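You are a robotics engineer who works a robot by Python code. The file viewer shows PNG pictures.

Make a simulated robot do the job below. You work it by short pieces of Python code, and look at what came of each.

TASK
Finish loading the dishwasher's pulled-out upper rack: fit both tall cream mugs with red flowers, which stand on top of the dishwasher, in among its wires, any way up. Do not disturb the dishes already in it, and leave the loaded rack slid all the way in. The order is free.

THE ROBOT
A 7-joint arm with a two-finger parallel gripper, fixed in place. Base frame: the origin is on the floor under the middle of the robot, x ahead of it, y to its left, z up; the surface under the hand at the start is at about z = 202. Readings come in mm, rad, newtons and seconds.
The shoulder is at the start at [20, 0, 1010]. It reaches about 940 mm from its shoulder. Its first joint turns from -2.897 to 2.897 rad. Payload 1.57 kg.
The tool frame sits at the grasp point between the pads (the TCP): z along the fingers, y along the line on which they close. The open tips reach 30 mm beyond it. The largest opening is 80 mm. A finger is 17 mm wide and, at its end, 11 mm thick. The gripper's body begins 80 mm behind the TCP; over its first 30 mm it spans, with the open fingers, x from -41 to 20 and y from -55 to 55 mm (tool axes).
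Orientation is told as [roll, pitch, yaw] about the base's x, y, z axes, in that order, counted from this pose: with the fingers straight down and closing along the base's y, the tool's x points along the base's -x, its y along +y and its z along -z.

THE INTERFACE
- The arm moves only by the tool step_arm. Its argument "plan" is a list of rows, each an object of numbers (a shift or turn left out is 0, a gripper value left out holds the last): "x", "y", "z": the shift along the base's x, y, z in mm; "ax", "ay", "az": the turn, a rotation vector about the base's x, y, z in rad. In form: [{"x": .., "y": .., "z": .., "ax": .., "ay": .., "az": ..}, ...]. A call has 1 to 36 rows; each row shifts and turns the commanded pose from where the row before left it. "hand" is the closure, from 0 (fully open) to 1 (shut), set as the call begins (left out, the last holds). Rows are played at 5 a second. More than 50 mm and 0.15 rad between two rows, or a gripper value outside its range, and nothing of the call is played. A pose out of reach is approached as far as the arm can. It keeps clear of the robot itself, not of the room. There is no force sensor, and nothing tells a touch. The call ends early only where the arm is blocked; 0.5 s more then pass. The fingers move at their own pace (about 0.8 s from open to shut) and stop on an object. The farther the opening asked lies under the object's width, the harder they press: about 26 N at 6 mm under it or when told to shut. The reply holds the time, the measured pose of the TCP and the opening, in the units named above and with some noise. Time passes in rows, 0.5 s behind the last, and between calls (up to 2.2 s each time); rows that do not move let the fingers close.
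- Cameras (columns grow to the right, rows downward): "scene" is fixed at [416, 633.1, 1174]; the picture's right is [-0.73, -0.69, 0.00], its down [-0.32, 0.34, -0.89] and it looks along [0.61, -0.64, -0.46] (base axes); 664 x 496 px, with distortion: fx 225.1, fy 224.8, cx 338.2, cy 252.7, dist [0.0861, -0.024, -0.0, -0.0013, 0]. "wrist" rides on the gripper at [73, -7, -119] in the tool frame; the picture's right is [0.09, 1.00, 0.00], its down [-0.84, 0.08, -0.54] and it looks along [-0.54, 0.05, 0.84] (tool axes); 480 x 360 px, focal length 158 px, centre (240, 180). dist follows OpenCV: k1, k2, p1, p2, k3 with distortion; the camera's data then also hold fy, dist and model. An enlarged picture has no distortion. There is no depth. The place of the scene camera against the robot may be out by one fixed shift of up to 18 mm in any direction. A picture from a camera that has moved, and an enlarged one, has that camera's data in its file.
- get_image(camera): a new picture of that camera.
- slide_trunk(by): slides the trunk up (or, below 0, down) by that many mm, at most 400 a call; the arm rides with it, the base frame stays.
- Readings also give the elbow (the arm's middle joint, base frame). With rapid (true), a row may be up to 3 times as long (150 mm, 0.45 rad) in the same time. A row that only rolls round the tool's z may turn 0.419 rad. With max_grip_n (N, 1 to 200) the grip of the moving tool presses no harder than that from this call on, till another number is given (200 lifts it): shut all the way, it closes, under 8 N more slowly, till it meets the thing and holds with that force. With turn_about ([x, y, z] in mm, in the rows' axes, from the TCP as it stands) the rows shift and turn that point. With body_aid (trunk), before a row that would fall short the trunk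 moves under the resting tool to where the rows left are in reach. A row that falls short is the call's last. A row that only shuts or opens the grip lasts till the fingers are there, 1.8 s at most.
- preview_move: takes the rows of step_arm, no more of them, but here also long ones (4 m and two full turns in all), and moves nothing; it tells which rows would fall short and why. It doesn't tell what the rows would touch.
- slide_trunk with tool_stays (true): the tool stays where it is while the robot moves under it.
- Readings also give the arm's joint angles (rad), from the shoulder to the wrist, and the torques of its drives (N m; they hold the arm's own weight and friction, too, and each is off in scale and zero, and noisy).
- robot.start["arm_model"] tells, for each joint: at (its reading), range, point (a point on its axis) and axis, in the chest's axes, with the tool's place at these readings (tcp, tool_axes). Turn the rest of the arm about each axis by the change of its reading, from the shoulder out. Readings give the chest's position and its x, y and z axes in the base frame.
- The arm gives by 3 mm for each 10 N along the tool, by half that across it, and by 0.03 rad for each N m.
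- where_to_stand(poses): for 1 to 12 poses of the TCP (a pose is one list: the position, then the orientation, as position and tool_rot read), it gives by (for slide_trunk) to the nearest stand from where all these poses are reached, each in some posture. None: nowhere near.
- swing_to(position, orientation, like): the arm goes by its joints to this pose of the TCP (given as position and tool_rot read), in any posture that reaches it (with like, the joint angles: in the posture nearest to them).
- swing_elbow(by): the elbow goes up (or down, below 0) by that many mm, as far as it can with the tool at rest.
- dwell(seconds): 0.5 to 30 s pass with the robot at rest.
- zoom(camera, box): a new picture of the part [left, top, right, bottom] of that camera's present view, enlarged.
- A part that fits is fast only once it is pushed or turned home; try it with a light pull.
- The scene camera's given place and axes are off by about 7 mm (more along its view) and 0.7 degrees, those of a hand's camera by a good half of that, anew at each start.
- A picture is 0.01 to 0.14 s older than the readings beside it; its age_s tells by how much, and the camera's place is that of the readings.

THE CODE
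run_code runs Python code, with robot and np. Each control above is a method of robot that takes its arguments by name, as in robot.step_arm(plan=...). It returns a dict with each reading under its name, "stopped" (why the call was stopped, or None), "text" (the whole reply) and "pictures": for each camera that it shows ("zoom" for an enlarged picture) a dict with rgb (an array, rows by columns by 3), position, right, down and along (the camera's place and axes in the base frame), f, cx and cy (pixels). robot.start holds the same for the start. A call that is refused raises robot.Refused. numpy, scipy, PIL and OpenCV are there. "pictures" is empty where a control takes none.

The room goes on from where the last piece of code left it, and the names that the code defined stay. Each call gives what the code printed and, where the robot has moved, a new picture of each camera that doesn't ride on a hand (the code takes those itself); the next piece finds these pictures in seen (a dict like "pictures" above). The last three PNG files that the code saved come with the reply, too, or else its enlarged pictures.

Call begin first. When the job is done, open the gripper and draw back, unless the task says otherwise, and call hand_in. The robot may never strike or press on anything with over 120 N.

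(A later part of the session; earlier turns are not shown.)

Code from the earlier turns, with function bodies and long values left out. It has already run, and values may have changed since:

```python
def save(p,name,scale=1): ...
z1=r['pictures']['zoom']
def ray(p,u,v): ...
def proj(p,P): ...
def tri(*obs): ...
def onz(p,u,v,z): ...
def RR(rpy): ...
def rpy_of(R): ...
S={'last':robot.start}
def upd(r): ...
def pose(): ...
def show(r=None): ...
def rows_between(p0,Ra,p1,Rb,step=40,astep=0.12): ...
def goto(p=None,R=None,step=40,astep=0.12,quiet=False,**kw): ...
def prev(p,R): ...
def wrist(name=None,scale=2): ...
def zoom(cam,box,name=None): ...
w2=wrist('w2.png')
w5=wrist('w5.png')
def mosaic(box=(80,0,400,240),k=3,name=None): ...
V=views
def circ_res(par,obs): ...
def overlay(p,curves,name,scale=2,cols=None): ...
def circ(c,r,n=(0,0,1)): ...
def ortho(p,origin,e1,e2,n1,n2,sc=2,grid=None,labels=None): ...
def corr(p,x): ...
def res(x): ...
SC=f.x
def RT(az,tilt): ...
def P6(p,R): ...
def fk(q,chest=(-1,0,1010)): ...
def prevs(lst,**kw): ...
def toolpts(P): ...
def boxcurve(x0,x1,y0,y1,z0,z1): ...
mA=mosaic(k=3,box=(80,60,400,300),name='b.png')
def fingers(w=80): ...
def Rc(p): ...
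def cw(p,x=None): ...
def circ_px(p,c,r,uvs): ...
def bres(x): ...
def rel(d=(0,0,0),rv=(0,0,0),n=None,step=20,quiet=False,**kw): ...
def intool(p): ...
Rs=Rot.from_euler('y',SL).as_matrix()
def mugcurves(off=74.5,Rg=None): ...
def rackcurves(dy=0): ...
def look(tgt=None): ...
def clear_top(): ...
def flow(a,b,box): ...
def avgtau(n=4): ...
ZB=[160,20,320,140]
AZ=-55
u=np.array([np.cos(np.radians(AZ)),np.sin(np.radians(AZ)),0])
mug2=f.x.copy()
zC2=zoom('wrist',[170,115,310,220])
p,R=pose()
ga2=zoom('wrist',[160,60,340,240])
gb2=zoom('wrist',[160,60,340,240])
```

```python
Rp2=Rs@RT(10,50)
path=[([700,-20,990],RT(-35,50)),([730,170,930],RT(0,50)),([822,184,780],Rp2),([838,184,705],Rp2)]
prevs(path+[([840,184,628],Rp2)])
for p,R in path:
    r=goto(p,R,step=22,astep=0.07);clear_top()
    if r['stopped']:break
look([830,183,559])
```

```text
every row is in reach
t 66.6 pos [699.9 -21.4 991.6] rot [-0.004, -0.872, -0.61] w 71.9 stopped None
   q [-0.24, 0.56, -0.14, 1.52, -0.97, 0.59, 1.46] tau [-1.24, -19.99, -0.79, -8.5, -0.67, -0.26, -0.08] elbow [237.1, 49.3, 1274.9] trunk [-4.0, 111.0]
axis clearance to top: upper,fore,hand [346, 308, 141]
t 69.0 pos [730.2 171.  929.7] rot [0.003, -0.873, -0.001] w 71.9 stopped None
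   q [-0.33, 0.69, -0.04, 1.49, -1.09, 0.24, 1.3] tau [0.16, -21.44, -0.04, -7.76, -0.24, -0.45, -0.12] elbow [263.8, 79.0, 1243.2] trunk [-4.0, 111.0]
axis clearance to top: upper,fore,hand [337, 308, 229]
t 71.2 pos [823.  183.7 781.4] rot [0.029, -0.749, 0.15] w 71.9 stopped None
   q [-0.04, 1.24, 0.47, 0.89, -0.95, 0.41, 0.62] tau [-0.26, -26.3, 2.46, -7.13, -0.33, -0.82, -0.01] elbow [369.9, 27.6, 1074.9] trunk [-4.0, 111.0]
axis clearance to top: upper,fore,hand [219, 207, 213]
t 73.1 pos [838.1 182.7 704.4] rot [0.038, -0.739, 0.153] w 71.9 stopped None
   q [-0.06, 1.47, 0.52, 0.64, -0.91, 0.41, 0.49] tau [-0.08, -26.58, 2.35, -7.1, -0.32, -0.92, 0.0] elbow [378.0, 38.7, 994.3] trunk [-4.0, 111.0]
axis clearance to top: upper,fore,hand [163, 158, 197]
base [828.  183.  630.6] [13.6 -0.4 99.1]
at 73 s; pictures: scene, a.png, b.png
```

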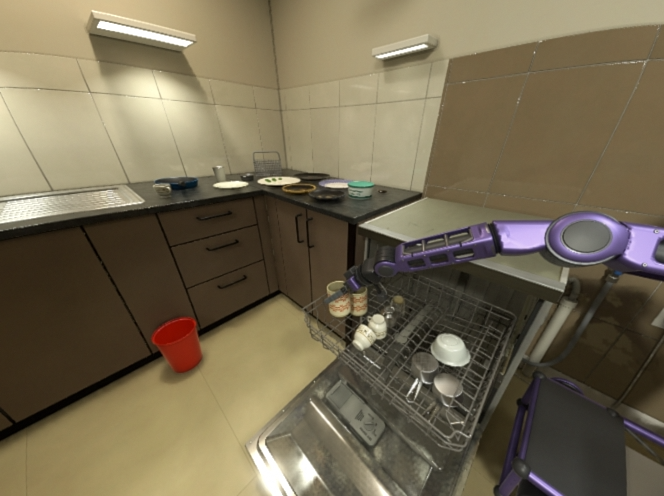

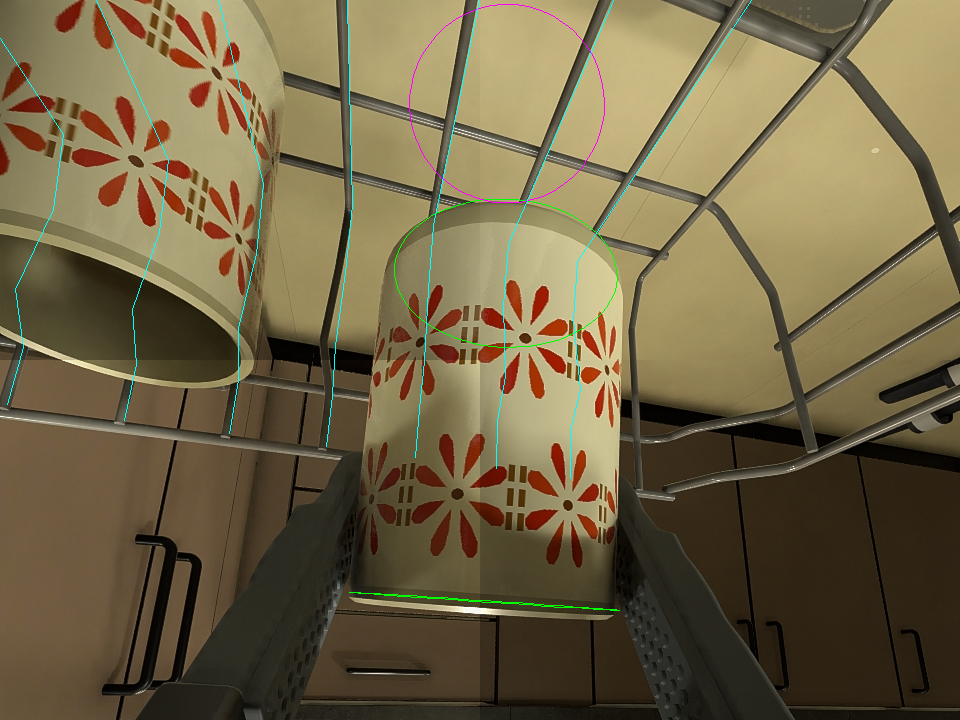

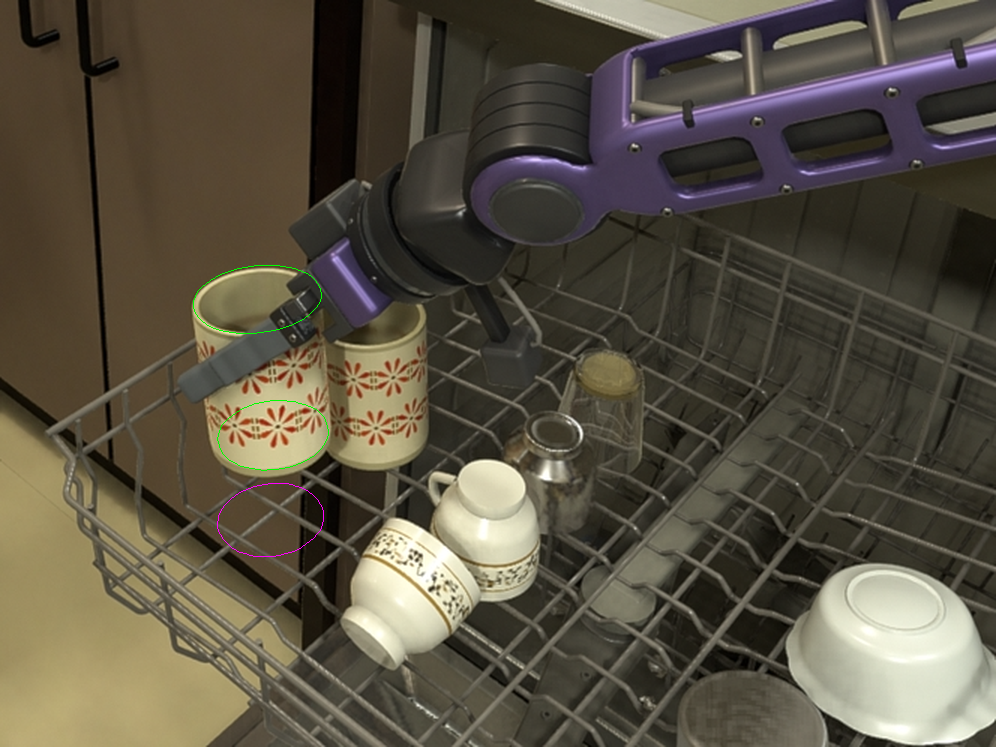

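```python
r=rel([1,1,-30],step=8)
r=rel([0,0,-30],step=8)
look([830,183.5,559])
```

```text
t 74.3 pos [837.9 182.6 674.2] rot [0.038, -0.74, 0.157] w 71.9 stopped None
   q [-0.08, 1.54, 0.53, 0.57, -0.9, 0.4, 0.46] tau [0.1, -27.44, 2.71, -6.69, -0.17, -0.81, -0.06] elbow [378.1, 45.8, 964.4] trunk [-4.0, 111.0]
t 75.5 pos [837.5 184.8 644.9] rot [0.038, -0.74, 0.157] w 71.9 stopped None
   q [-0.11, 1.65, 0.57, 0.42, -0.88, 0.41, 0.37] tau [0.36, -27.47, 2.03, -6.65, -0.11, -0.85, -0.06] elbow [371.9, 57.0, 931.2] trunk [-4.0, 111.0]
base [827.5 185.1 571.1] [13.5 -0.3 99.1]
at 75 s; pictures: scene, a.png, b.png
```

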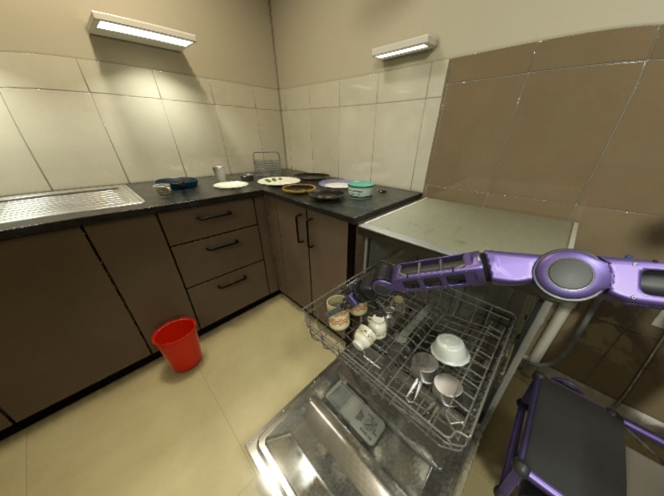

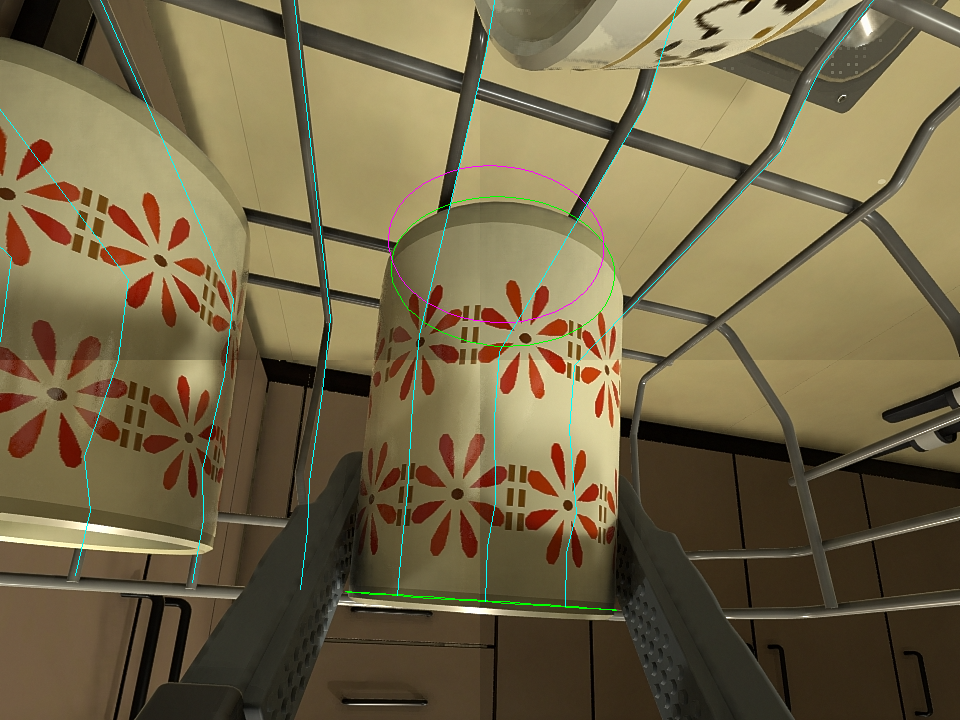

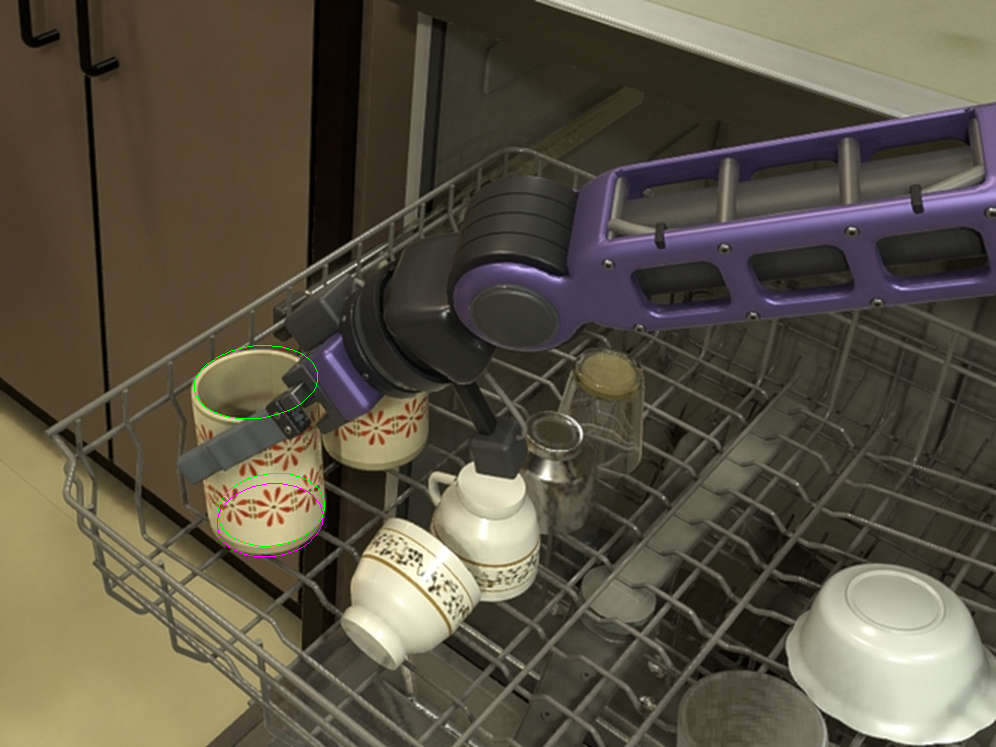

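```python
r=rel([0,-2,-7],step=4)
za=zoom('wrist',ZB);log=[za];t0=r['joint torques']
for i in range(6):
    r=rel([0,0,-2],n=1,quiet=True)
    zb=zoom('wrist',ZB);log.append(zb)
    print(r['position'],r['joint torques'],r['stopped'],'mug',flow(log[0],zb,(170,200,340,330)),'wire',flow(log[-2],zb,(180,0,340,80)))
    if r['joint torques'][1]>-23.5 and r['joint torques'][5]>-0.55: break
save(zb,'a.png',2)
```

```text
t 76.5 pos [839.2 181.2 637.2] rot [0.04, -0.74, 0.154] w 71.9 stopped None
   q [-0.12, 1.69, 0.6, 0.36, -0.86, 0.43, 0.32] tau [-0.56, -27.13, 2.06, -7.23, -0.08, -0.87, -0.06] elbow [370.5, 63.2, 916.0] trunk [-4.0, 111.0]
[838.7, 181.9, 634.5] [-0.44, -26.9, 1.39, -6.84, -0.21, -0.98, 0.0] None mug [ 0. -0.] wire [0.5 8.3]
[838.1, 181.2, 634.2] [-0.4, -26.23, 1.81, -6.35, -0.02, -0.79, -0.06] None mug [-0.  0.] wire [-0.2  3. ]
[838.6, 181.3, 634.1] [-0.42, -23.17, 1.0, -4.56, 0.03, -0.4, 0.09] None mug [-0. -0.] wire [ 0.1 -2.4]
at 78 s; pictures: scene, a.png
```

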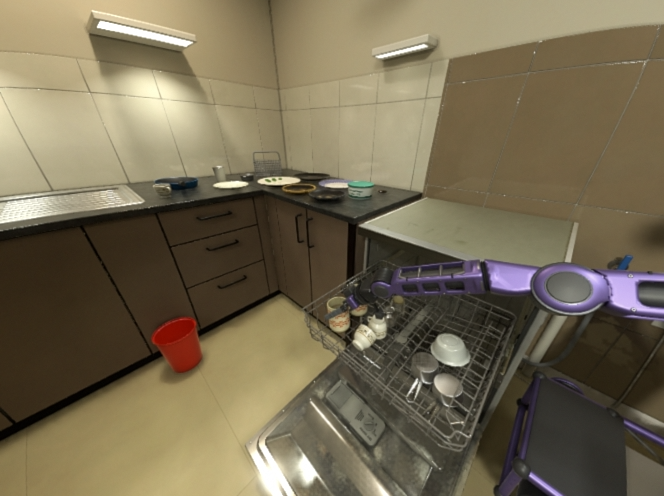

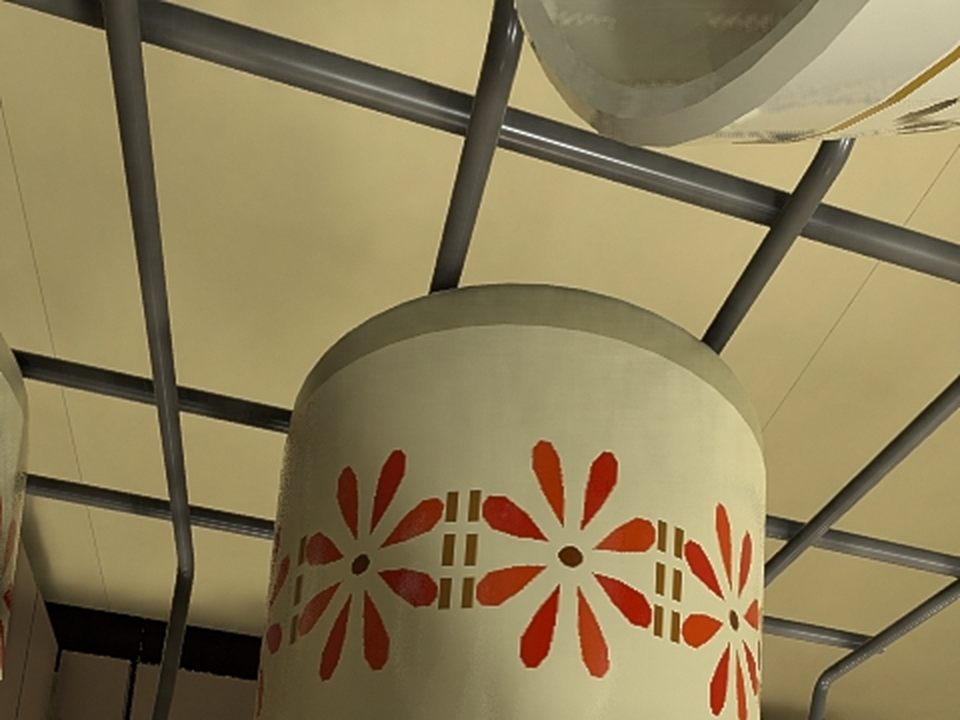

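```python
r=upd(robot.step_arm(plan=[{},{},{}],hand=0.0));show()
zc=zoom('wrist',ZB);print('mug',flow(zb,zc,(170,200,340,330)))
save(mosaic(k=3,box=(80,0,400,240)),'a.png')
```

```text
t 78.7 pos [838.2 180.6 631.6] rot [0.034, -0.742, 0.155] w 79.8 stopped None
   q [-0.13, 1.72, 0.61, 0.31, -0.85, 0.44, 0.29] tau [-0.15, -25.61, 1.43, -5.61, -0.05, -0.65, -0.1] elbow [366.9, 66.7, 905.9] trunk [-4.0, 111.0]
mug [2.7 8.8]
at 79 s; pictures: scene, a.png
```

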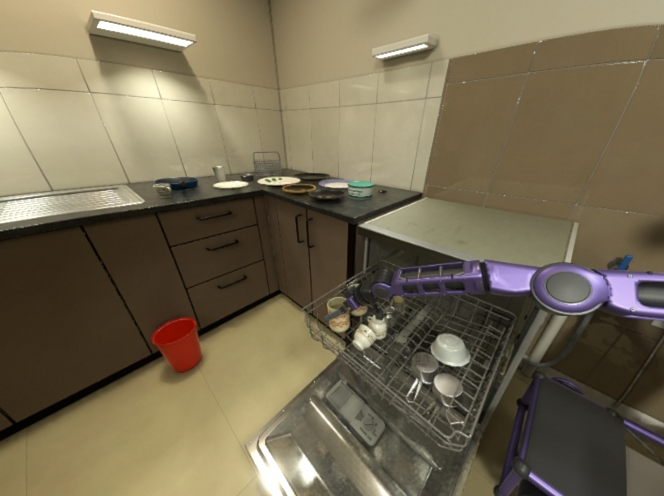

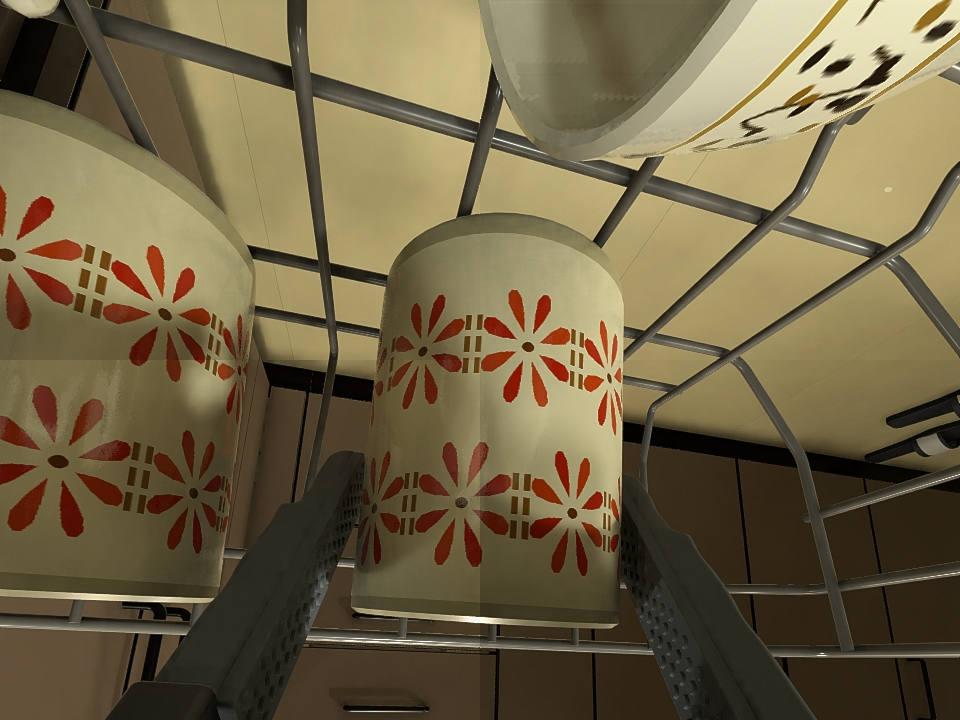

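```python
p,R=pose()
r=rel(R[:,1]*0.7-R[:,2]*40,step=7)
r=rel(-R[:,2]*50+[0,0,25],step=15)
m2=cw(mosaic(k=3,box=(80,0,400,240),name='a.png'))
r=goto([700,200,830],RT(10,35),step=25)
save(zoom('scene',[300,255,440,380]),'b.png',1.5)
```

```text
t 80.3 pos [811.8 176.1 659.6] rot [0.033, -0.744, 0.157] w 79.8 stopped None
   q [-0.08, 1.41, 0.35, 0.84, -1.01, 0.25, 0.75] tau [-0.32, -24.3, 2.04, -6.55, -0.11, -0.48, -0.14] elbow [378.7, 39.9, 1006.2] trunk [-4.0, 111.0]
t 81.9 pos [778.6 169.5 722.2] rot [0.034, -0.741, 0.157] w 79.8 stopped None
   q [-0.12, 1.16, 0.19, 1.16, -1.0, 0.14, 0.92] tau [0.27, -23.29, 1.35, -6.51, -0.09, -0.37, -0.12] elbow [360.7, 45.7, 1096.0] trunk [-4.0, 111.0]
t 84.1 pos [701.6 201.  831.6] rot [0.003, -0.606, 0.17] w 79.8 stopped None
   q [-0.08, 0.85, 0.36, 1.43, -0.89, 0.4, 0.81] tau [0.08, -20.23, 2.12, -6.53, -0.27, -0.51, -0.11] elbow [312.5, 35.1, 1200.1] trunk [-4.0, 111.0]
at 84 s; pictures: scene, a.png, b.png
```

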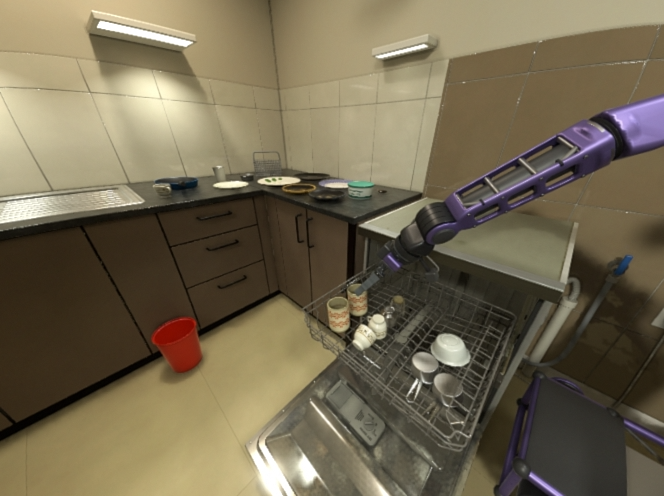

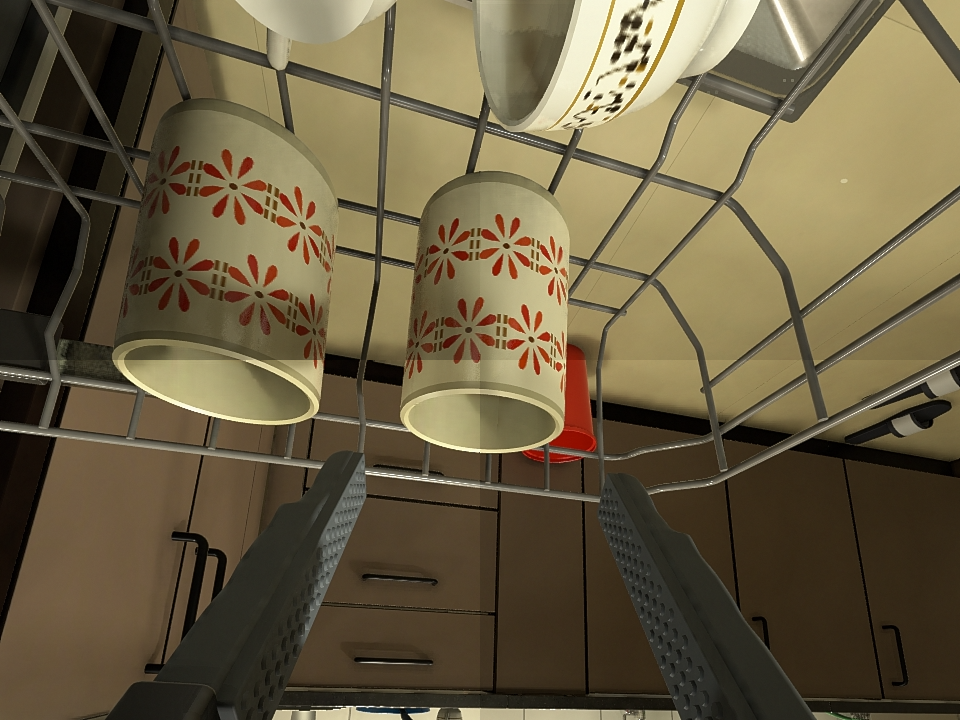

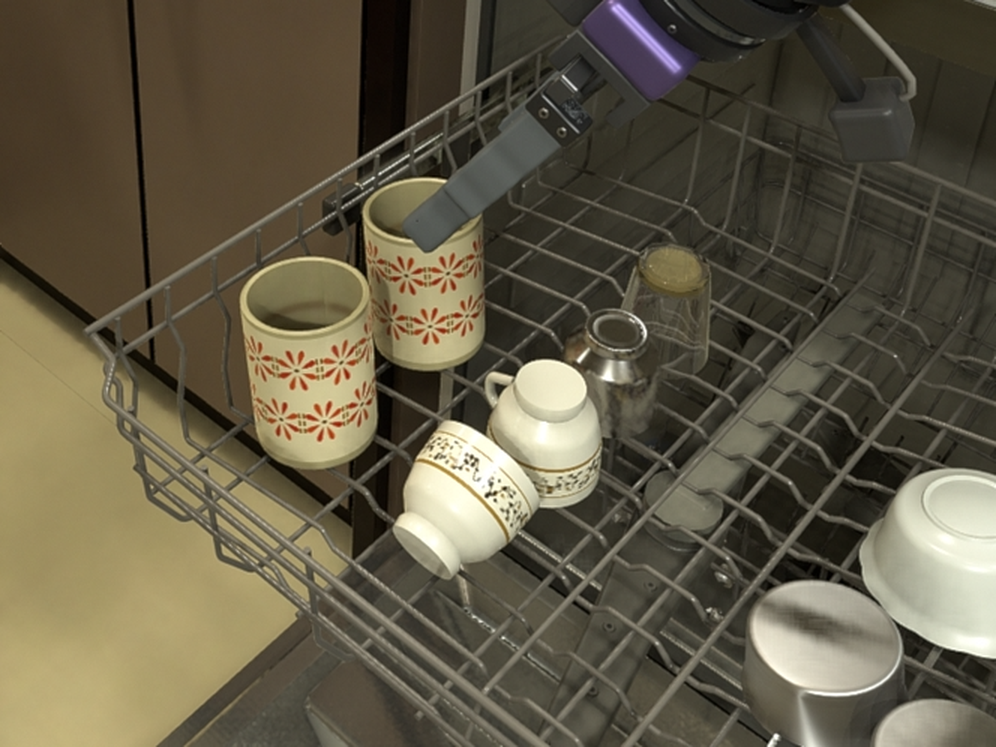

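```python
path=[([620,280,830],RT(-40,10)),([570,355,760],RT(-90,0))]
prevs(path+[([570,350,650],RT(-90,0)),([570,60,650],RT(-90,0))])
for p,R in path:
    r=goto(p,R,step=30,astep=0.1,hand=1.0)
    if r['stopped']:break
f1=cw(mosaic(k=3,box=(80,0,400,240),name='a.png'))
r=goto([570,355,700],RT(-90,0),step=20)
f2=cw(mosaic(k=3,box=(80,0,400,240),name='b.png'))
```

```text
every row is in reach
t 86.6 pos [619.3 279.6 828.2] rot [-0.005, -0.179, -0.693] w 0.0 stopped None
   q [-0.33, 0.98, 0.34, 1.06, -0.5, 1.12, 1.42] tau [-0.04, -22.47, 1.53, -6.61, -0.1, 0.05, -0.14] elbow [319.0, 112.2, 1161.2] trunk [-4.0, 111.0]
t 89.0 pos [568.3 353.9 759.3] rot [0.007, 0.006, -1.575] w 0.0 stopped None
   q [-0.46, 1.07, 0.23, 1.04, -0.23, 1.04, 2.26] tau [0.18, -23.45, 1.4, -6.06, -0.02, -0.06, -0.06] elbow [316.9, 156.5, 1131.7] trunk [-4.0, 111.0]
t 89.9 pos [572.2 356.  700.1] rot [-0.002, -0.004, -1.575] w 0.0 stopped None
   q [-0.46, 1.2, 0.24, 0.98, -0.27, 0.99, 2.27] tau [-0.3, -24.34, 1.29, -5.97, -0.02, -0.11, -0.04] elbow [328.3, 163.5, 1088.4] trunk [-4.0, 111.0]
at 90 s; pictures: scene, a.png, b.png
```

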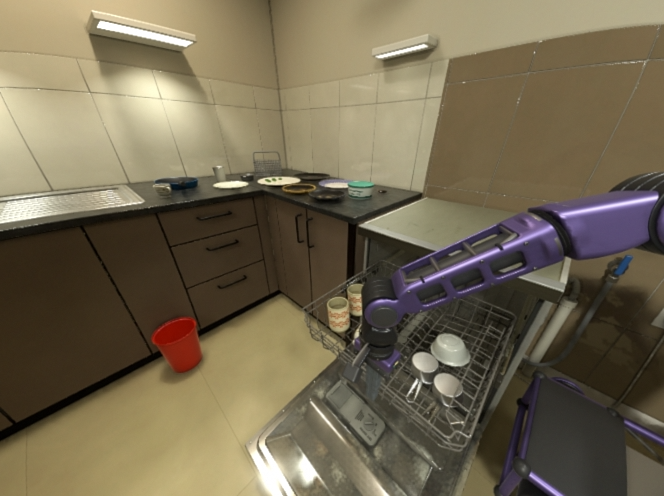

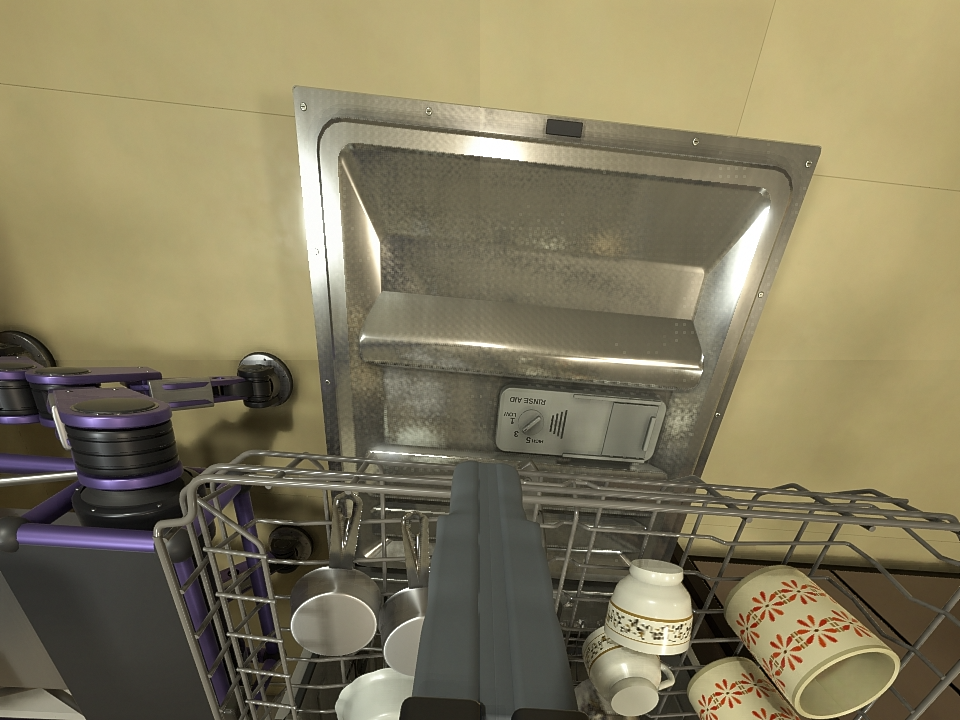

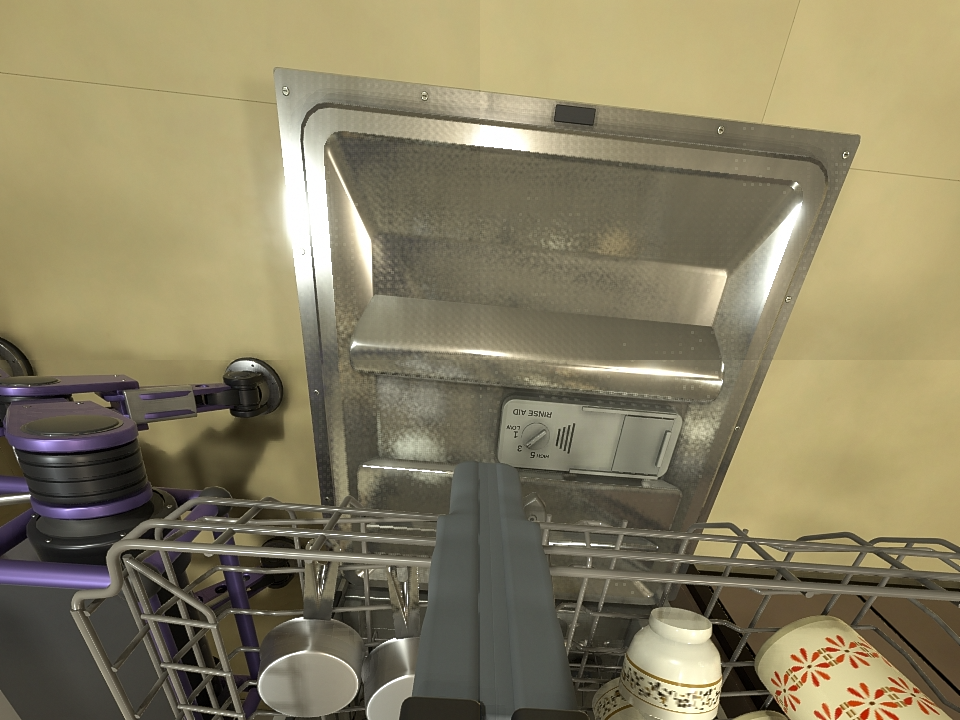

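```python
def line_x(*obs):
    A=[];b=[]
    for p,u_,v in obs:
        o,d=ray(p,u_,v);n=np.array([d[2],-d[1]]);n/=np.linalg.norm(n);A.append(n);b.append(n@o[1:])
    A=np.array(A);b=np.array(b);s=np.linalg.lstsq(A,b,rcond=None)[0];return s,A@s-b
V4,V3,V2=cw(V[4]),cw(V[3]),cw(V[2])
print('top',line_x((V4,871,397),(V3,934,299),(V2,803,458),(f2,300,552),(f2,640,575),(f1,300,482)))
print('2nd',line_x((V4,830,392),(V3,904,268),(f2,300,533),(f1,300,474)))
print('3rd',line_x((V4,814,388),(V3,883,248),(f2,300,511)))
print('top front edge',line_x((cw(mA),700,95),(cw(w2),506/2,150/2),(cw(w5),245/2,150/2)))
print('under edge',line_x((cw(mA),700,28),(cw(w5),268/2,150/2),(corr(z1,SC),300,365)))
sb=corr(zoom('scene',[340,215,570,390]),SC)
overlay(sb,[[(345,-47,852),(950,-47,852)],[(345,-47,812),(950,-47,812)],[(345,-100,812),(345,-100,500)],[(920,-100,812),(920,-100,500)],[(385,-200,660),(900,-200,660)]],'a.png',1.5)
```

```text
top (array([312.1, 658. ]), array([-0.3, -0.1,  0.3, -0.4, -0. ,  0.4]))
2nd (array([306.5, 636.6]), array([-1.3,  1.3,  0.1, -0. ]))
3rd (array([306.6, 617.4]), array([-0.1,  0.1,  0. ]))
top front edge (array([-42.7, 848.6]), array([-0.7, -0.4,  0.9]))
under edge (array([-44.6, 814.3]), array([-0.3,  0.1,  0.1]))
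at 90 s; pictures: a.png
```

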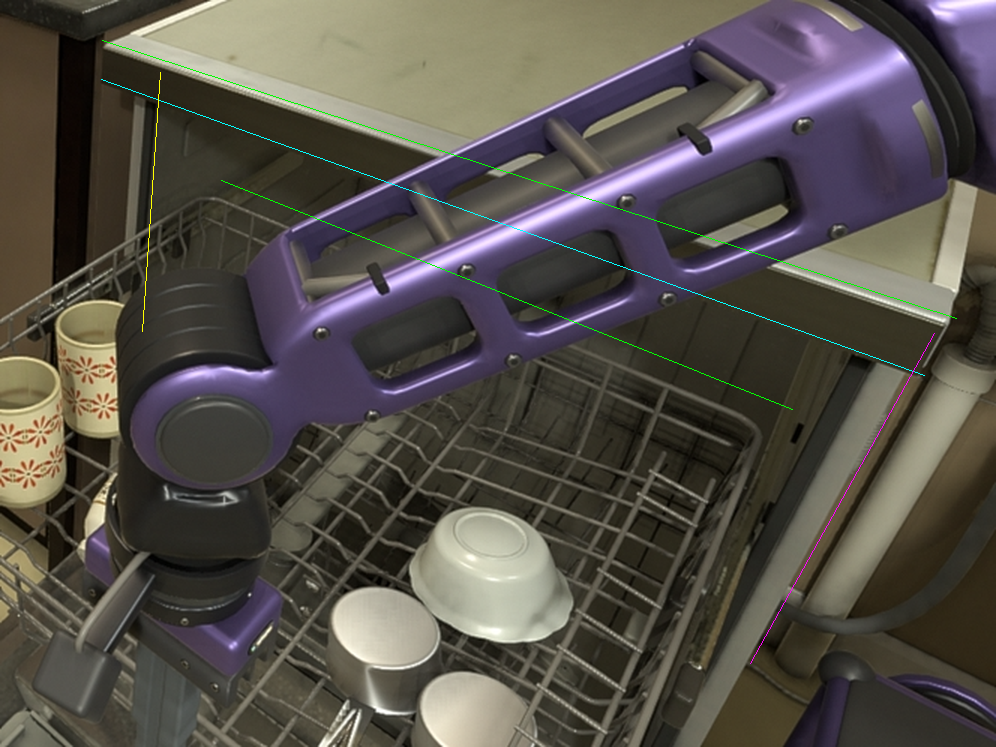

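```python
r=goto([572,338,655],RT(-90,0),step=12)
tau0=np.array(r['joint torques']);y0=r['position'][1]
r=rel([0,-12,0],step=4)
r=rel([0,-18,0],step=3)
r=rel([0,-28,0],step=4)
print('lag',r['position'][1]-(y0-58))
save(mosaic(k=2,box=(0,120,480,300)),'a.png')
save(zoom('scene',[300,245,530,430]),'b.png',1.5)
```

```text
t 91.4 pos [570.4 337.3 654.9] rot [-0.002, -0.002, -1.563] w 0.0 stopped None
   q [-0.44, 1.25, 0.22, 1.02, -0.27, 0.9, 2.25] tau [-0.12, -23.66, 0.85, -5.75, -0.04, -0.12, -0.01] elbow [334.4, 158.8, 1071.4] trunk [-4.0, 111.0]
t 92.3 pos [571.5 325.6 655.3] rot [-0.002, -0.002, -1.563] w 0.0 stopped None
   q [-0.42, 1.23, 0.22, 1.05, -0.27, 0.88, 2.24] tau [0.07, -23.37, 1.42, -6.08, 0.0, 0.04, -0.04] elbow [336.7, 153.0, 1075.8] trunk [-4.0, 111.0]
t 93.9 pos [571.5 309.2 655.6] rot [0.0, -0.001, -1.563] w 0.0 stopped None
   q [-0.4, 1.21, 0.21, 1.11, -0.27, 0.85, 2.22] tau [1.85, -23.46, 0.02, -5.07, -0.36, 0.33, -0.1] elbow [340.0, 142.2, 1086.6] trunk [-4.0, 111.0]
t 95.6 pos [572.  281.9 655.6] rot [-0.002, -0.001, -1.562] w 0.0 stopped None
   q [-0.36, 1.17, 0.21, 1.19, -0.27, 0.81, 2.19] tau [1.53, -23.26, -0.24, -4.62, -0.39, 0.44, -0.04] elbow [342.0, 127.4, 1098.8] trunk [-4.0, 111.0]
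lag 2.599999999999966
at 96 s; pictures: scene, a.png, b.png
```

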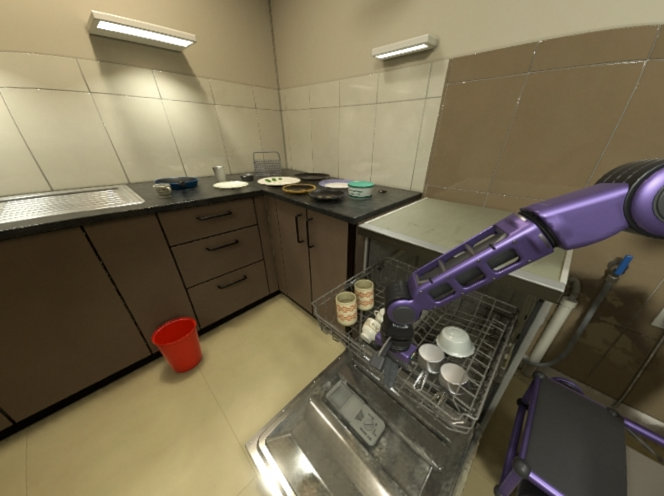

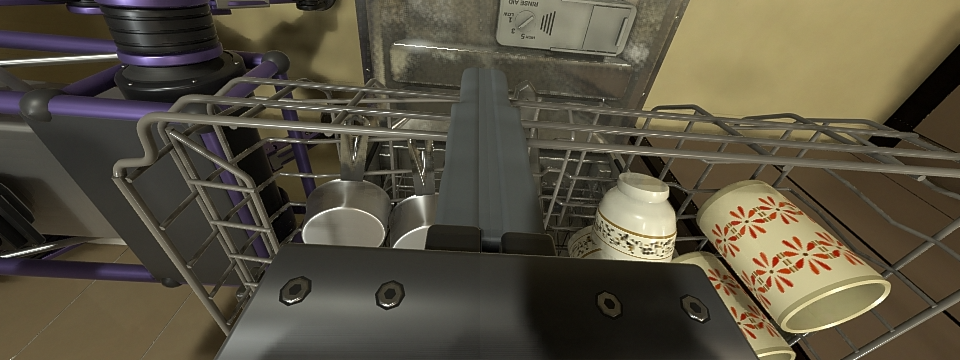

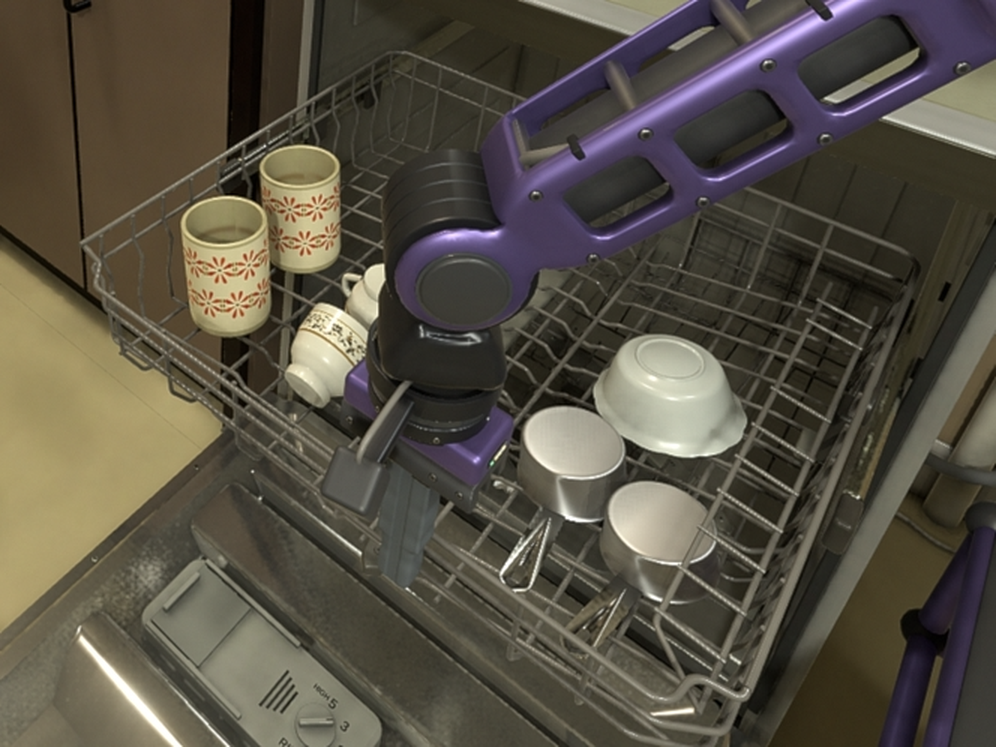

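```python
def push(dist,v=6):
    ramp=[v*0.25,v*0.5,v*0.75];rest=dist-2*sum(ramp);n=int(np.ceil(rest/v))
    st=ramp+[rest/n]*n+ramp[::-1]
    r=upd(robot.step_arm(plan=[{'y':-float(s)} for s in st]));show(r);clear_top();return r
for i in range(3):
    y0=S['last']['position'][1]
    r=push(66)
    if r['stopped'] or r['position'][1]-(y0-66)>5: break
save(mosaic(k=2,box=(0,120,480,300)),'a.png')
save(zoom('scene',[320,225,550,410]),'b.png',1.5)
```

```text
t 98.8 pos [570.3 215.4 654.9] rot [-0.002, -0.002, -1.563] w 0.0 stopped None
   q [-0.24, 1.11, 0.22, 1.34, -0.3, 0.73, 2.12] tau [1.44, -21.78, 0.47, -4.17, -0.25, 0.5, -0.1] elbow [345.5, 86.1, 1118.1] trunk [-4.0, 111.0]
axis clearance to top: upper,fore,hand [268, 242, 260]
t 101.8 pos [572.  149.5 655.6] rot [-0.002, -0.002, -1.563] w 0.0 stopped None
   q [-0.13, 1.06, 0.21, 1.44, -0.29, 0.67, 2.03] tau [1.77, -21.08, -0.52, -4.8, -0.45, 0.16, -0.06] elbow [347.4, 48.5, 1130.7] trunk [-4.0, 111.0]
axis clearance to top: upper,fore,hand [267, 191, 194]
t 105.0 pos [572.   82.5 654.6] rot [-0.003, -0.002, -1.563] w 0.0 stopped None
   q [0.01, 1.04, 0.23, 1.5, -0.34, 0.64, 1.95] tau [1.56, -21.32, 0.22, -4.91, -0.45, 0.01, -0.1] elbow [347.4, 3.7, 1142.4] trunk [-4.0, 111.0]
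axis clearance to top: upper,fore,hand [264, 130, 127]
at 105 s; pictures: scene, a.png, b.png
```

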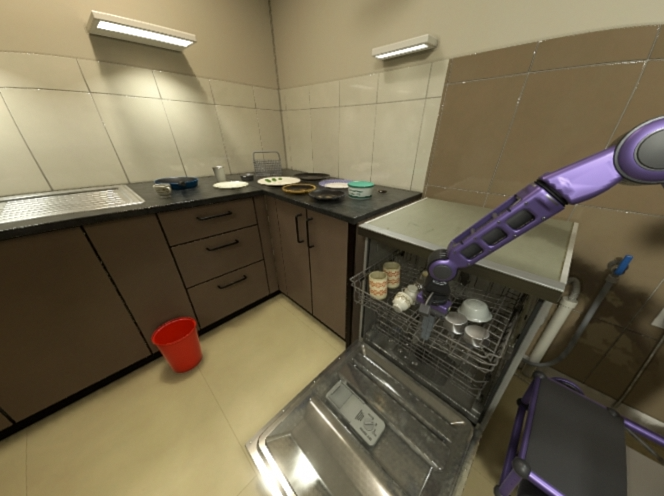

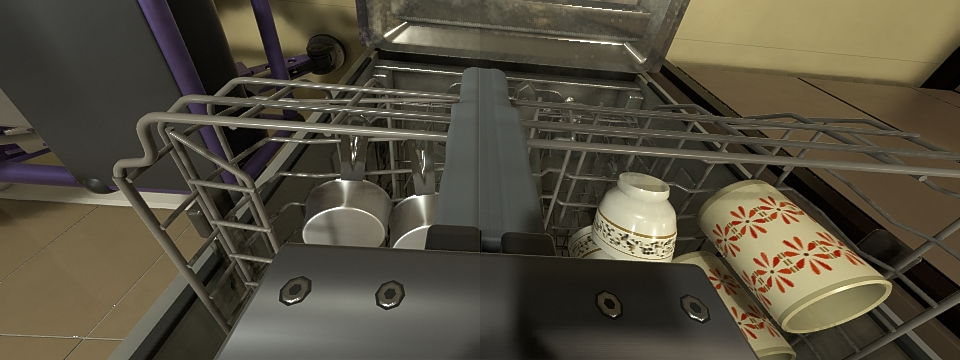

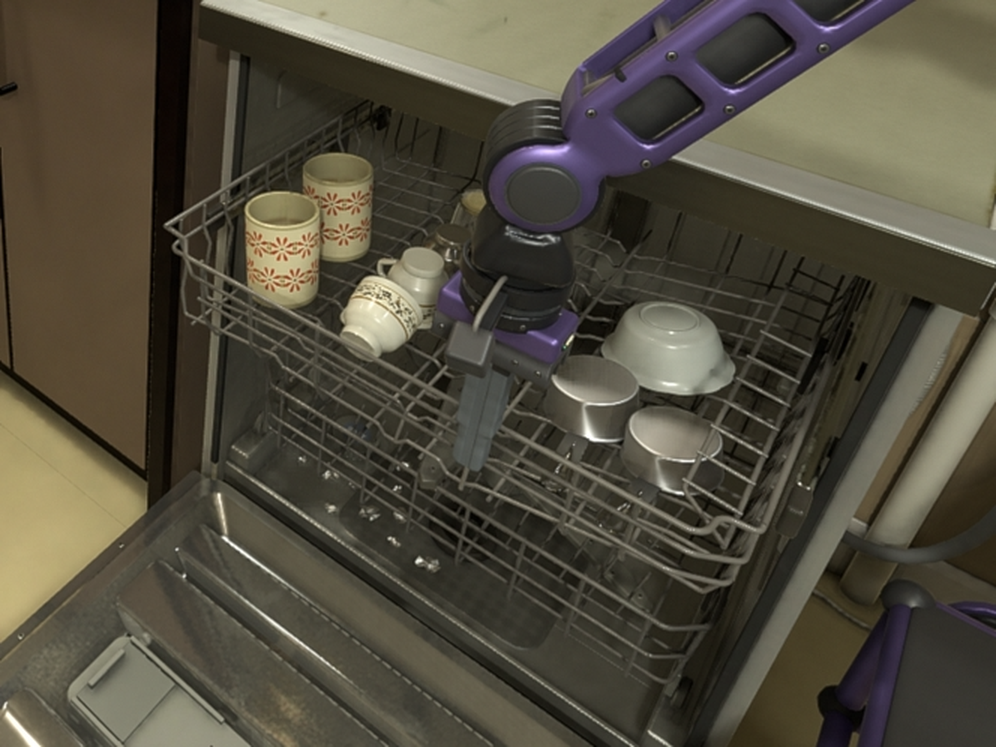

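```python
Rh=RT(-90,75)
prevs([([555,128,666],RT(-90,0)),([540,125,666.5],Rh),([540,-130,666.5],Rh)])
r=rel([0,20,0],step=7)
r=goto([555,130,666],RT(-90,0),step=15)
r=goto([540,127,666.5],Rh,step=15,astep=0.08);clear_top()
h1=cw(mosaic(k=3,box=(80,60,400,300)))
overlay(h1,[[(400,71,658),(700,71,658)],[(400,65.5,636.6),(700,65.5,636.6)]]+fingers(0),'a.png',1)
save(zoom('scene',[340,240,500,380]),'b.png',1.5)
```

```text
every row is in reach
t 106.0 pos [570.4 101.9 656. ] rot [-0.002, -0.002, -1.563] w 0.0 stopped None
   q [-0.03, 1.05, 0.22, 1.49, -0.33, 0.65, 1.97] tau [0.17, -20.61, 1.5, -4.95, 0.02, -0.03, -0.13] elbow [350.0, 17.4, 1136.9] trunk [-4.0, 111.0]
t 107.0 pos [556.1 129.  663.8] rot [0.0, -0.002, -1.575] w 0.0 stopped None
   q [-0.09, 1.01, 0.21, 1.54, -0.31, 0.63, 2.03] tau [0.15, -20.84, 1.46, -4.67, 0.04, -0.03, -0.05] elbow [339.9, 37.3, 1152.7] trunk [-4.0, 111.0]
t 111.0 pos [539.6 130.  668.3] rot [0.008, -1.306, -1.58] w 0.0 stopped None
   q [-0.72, 1.57, -0.32, 0.84, -0.65, 1.64, 2.43] tau [0.01, -22.91, -3.23, -4.75, -0.85, 0.8, -0.03] elbow [295.4, 229.5, 953.7] trunk [-4.0, 111.0]
axis clearance to top: upper,fore,hand [267, 296, 222]
at 111 s; pictures: scene, a.png, b.png
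```

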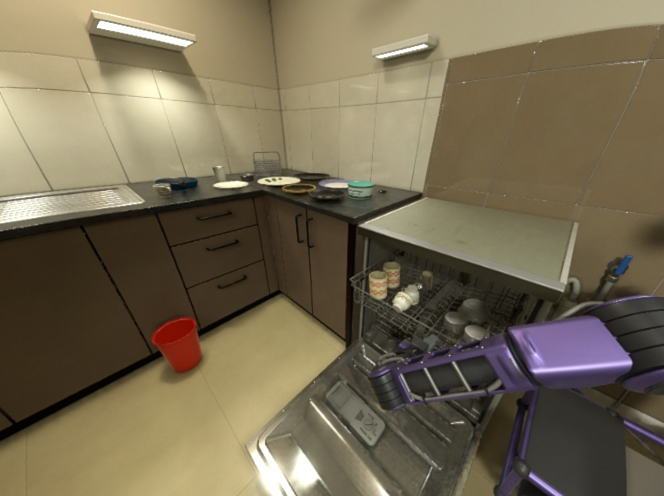

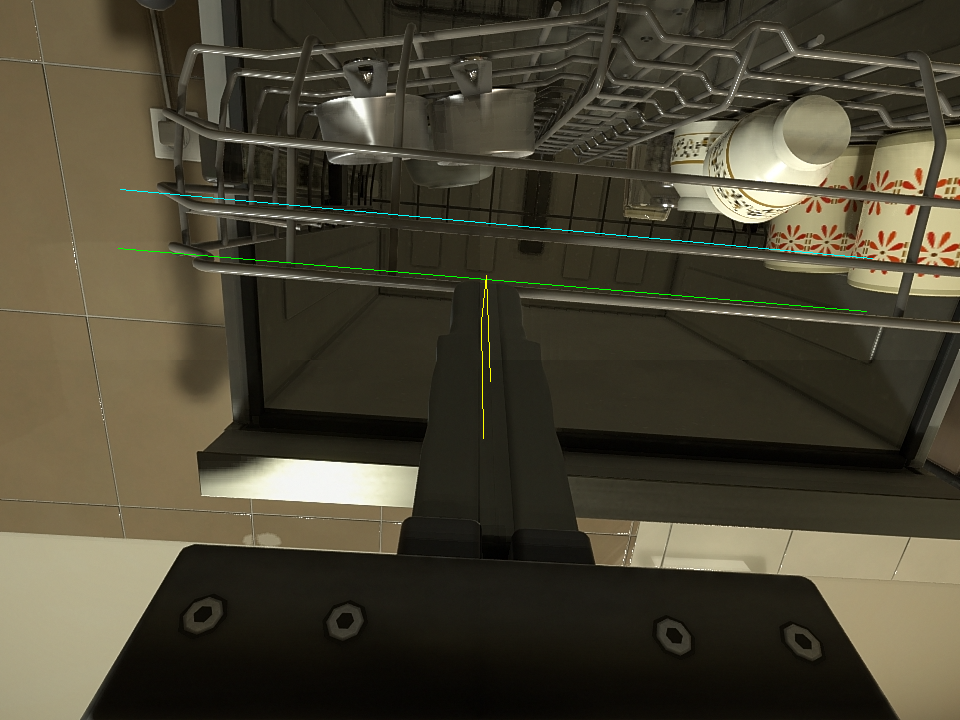

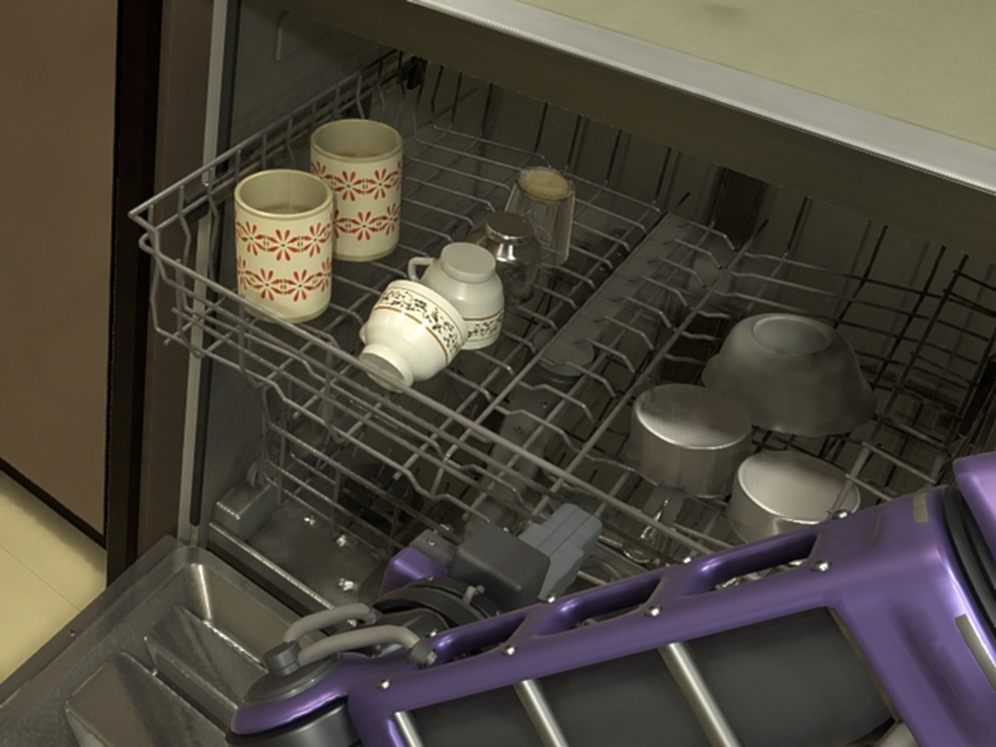

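```python
r=rel([0,-20,0],step=5)
r=push(22,v=3)
zt=zoom('wrist',[200,125,290,192]);save(zt,'a.png',2)
overlay(intool(zt),[[[8.5,-10,30],[8.5,10,30]],[[0,-30,33],[0,30,33]],[[-8.5,-10,30],[-8.5,10,30]]],'a.png',2)
save(zoom('scene',[400,280,480,350]),'b.png',1)
```

```text
t 112.1 pos [541.8 107.2 668.6] rot [0.008, -1.305, -1.583] w 0.0 stopped None
   q [-0.71, 1.54, -0.33, 0.92, -0.65, 1.58, 2.45] tau [-0.36, -22.91, -3.01, -3.68, -0.71, 0.57, -0.02] elbow [302.7, 227.5, 961.9] trunk [-4.0, 111.0]
t 114.6 pos [541.3  89.3 668. ] rot [0.008, -1.305, -1.579] w 0.0 stopped None
   q [-0.71, 1.51, -0.35, 1.0, -0.66, 1.52, 2.46] tau [1.99, -21.84, -4.17, -3.11, -0.79, 0.88, -0.11] elbow [303.4, 225.3, 974.1] trunk [-4.0, 111.0]
axis clearance to top: upper,fore,hand [269, 295, 192]
at 115 s; pictures: scene, a.png, b.png
```

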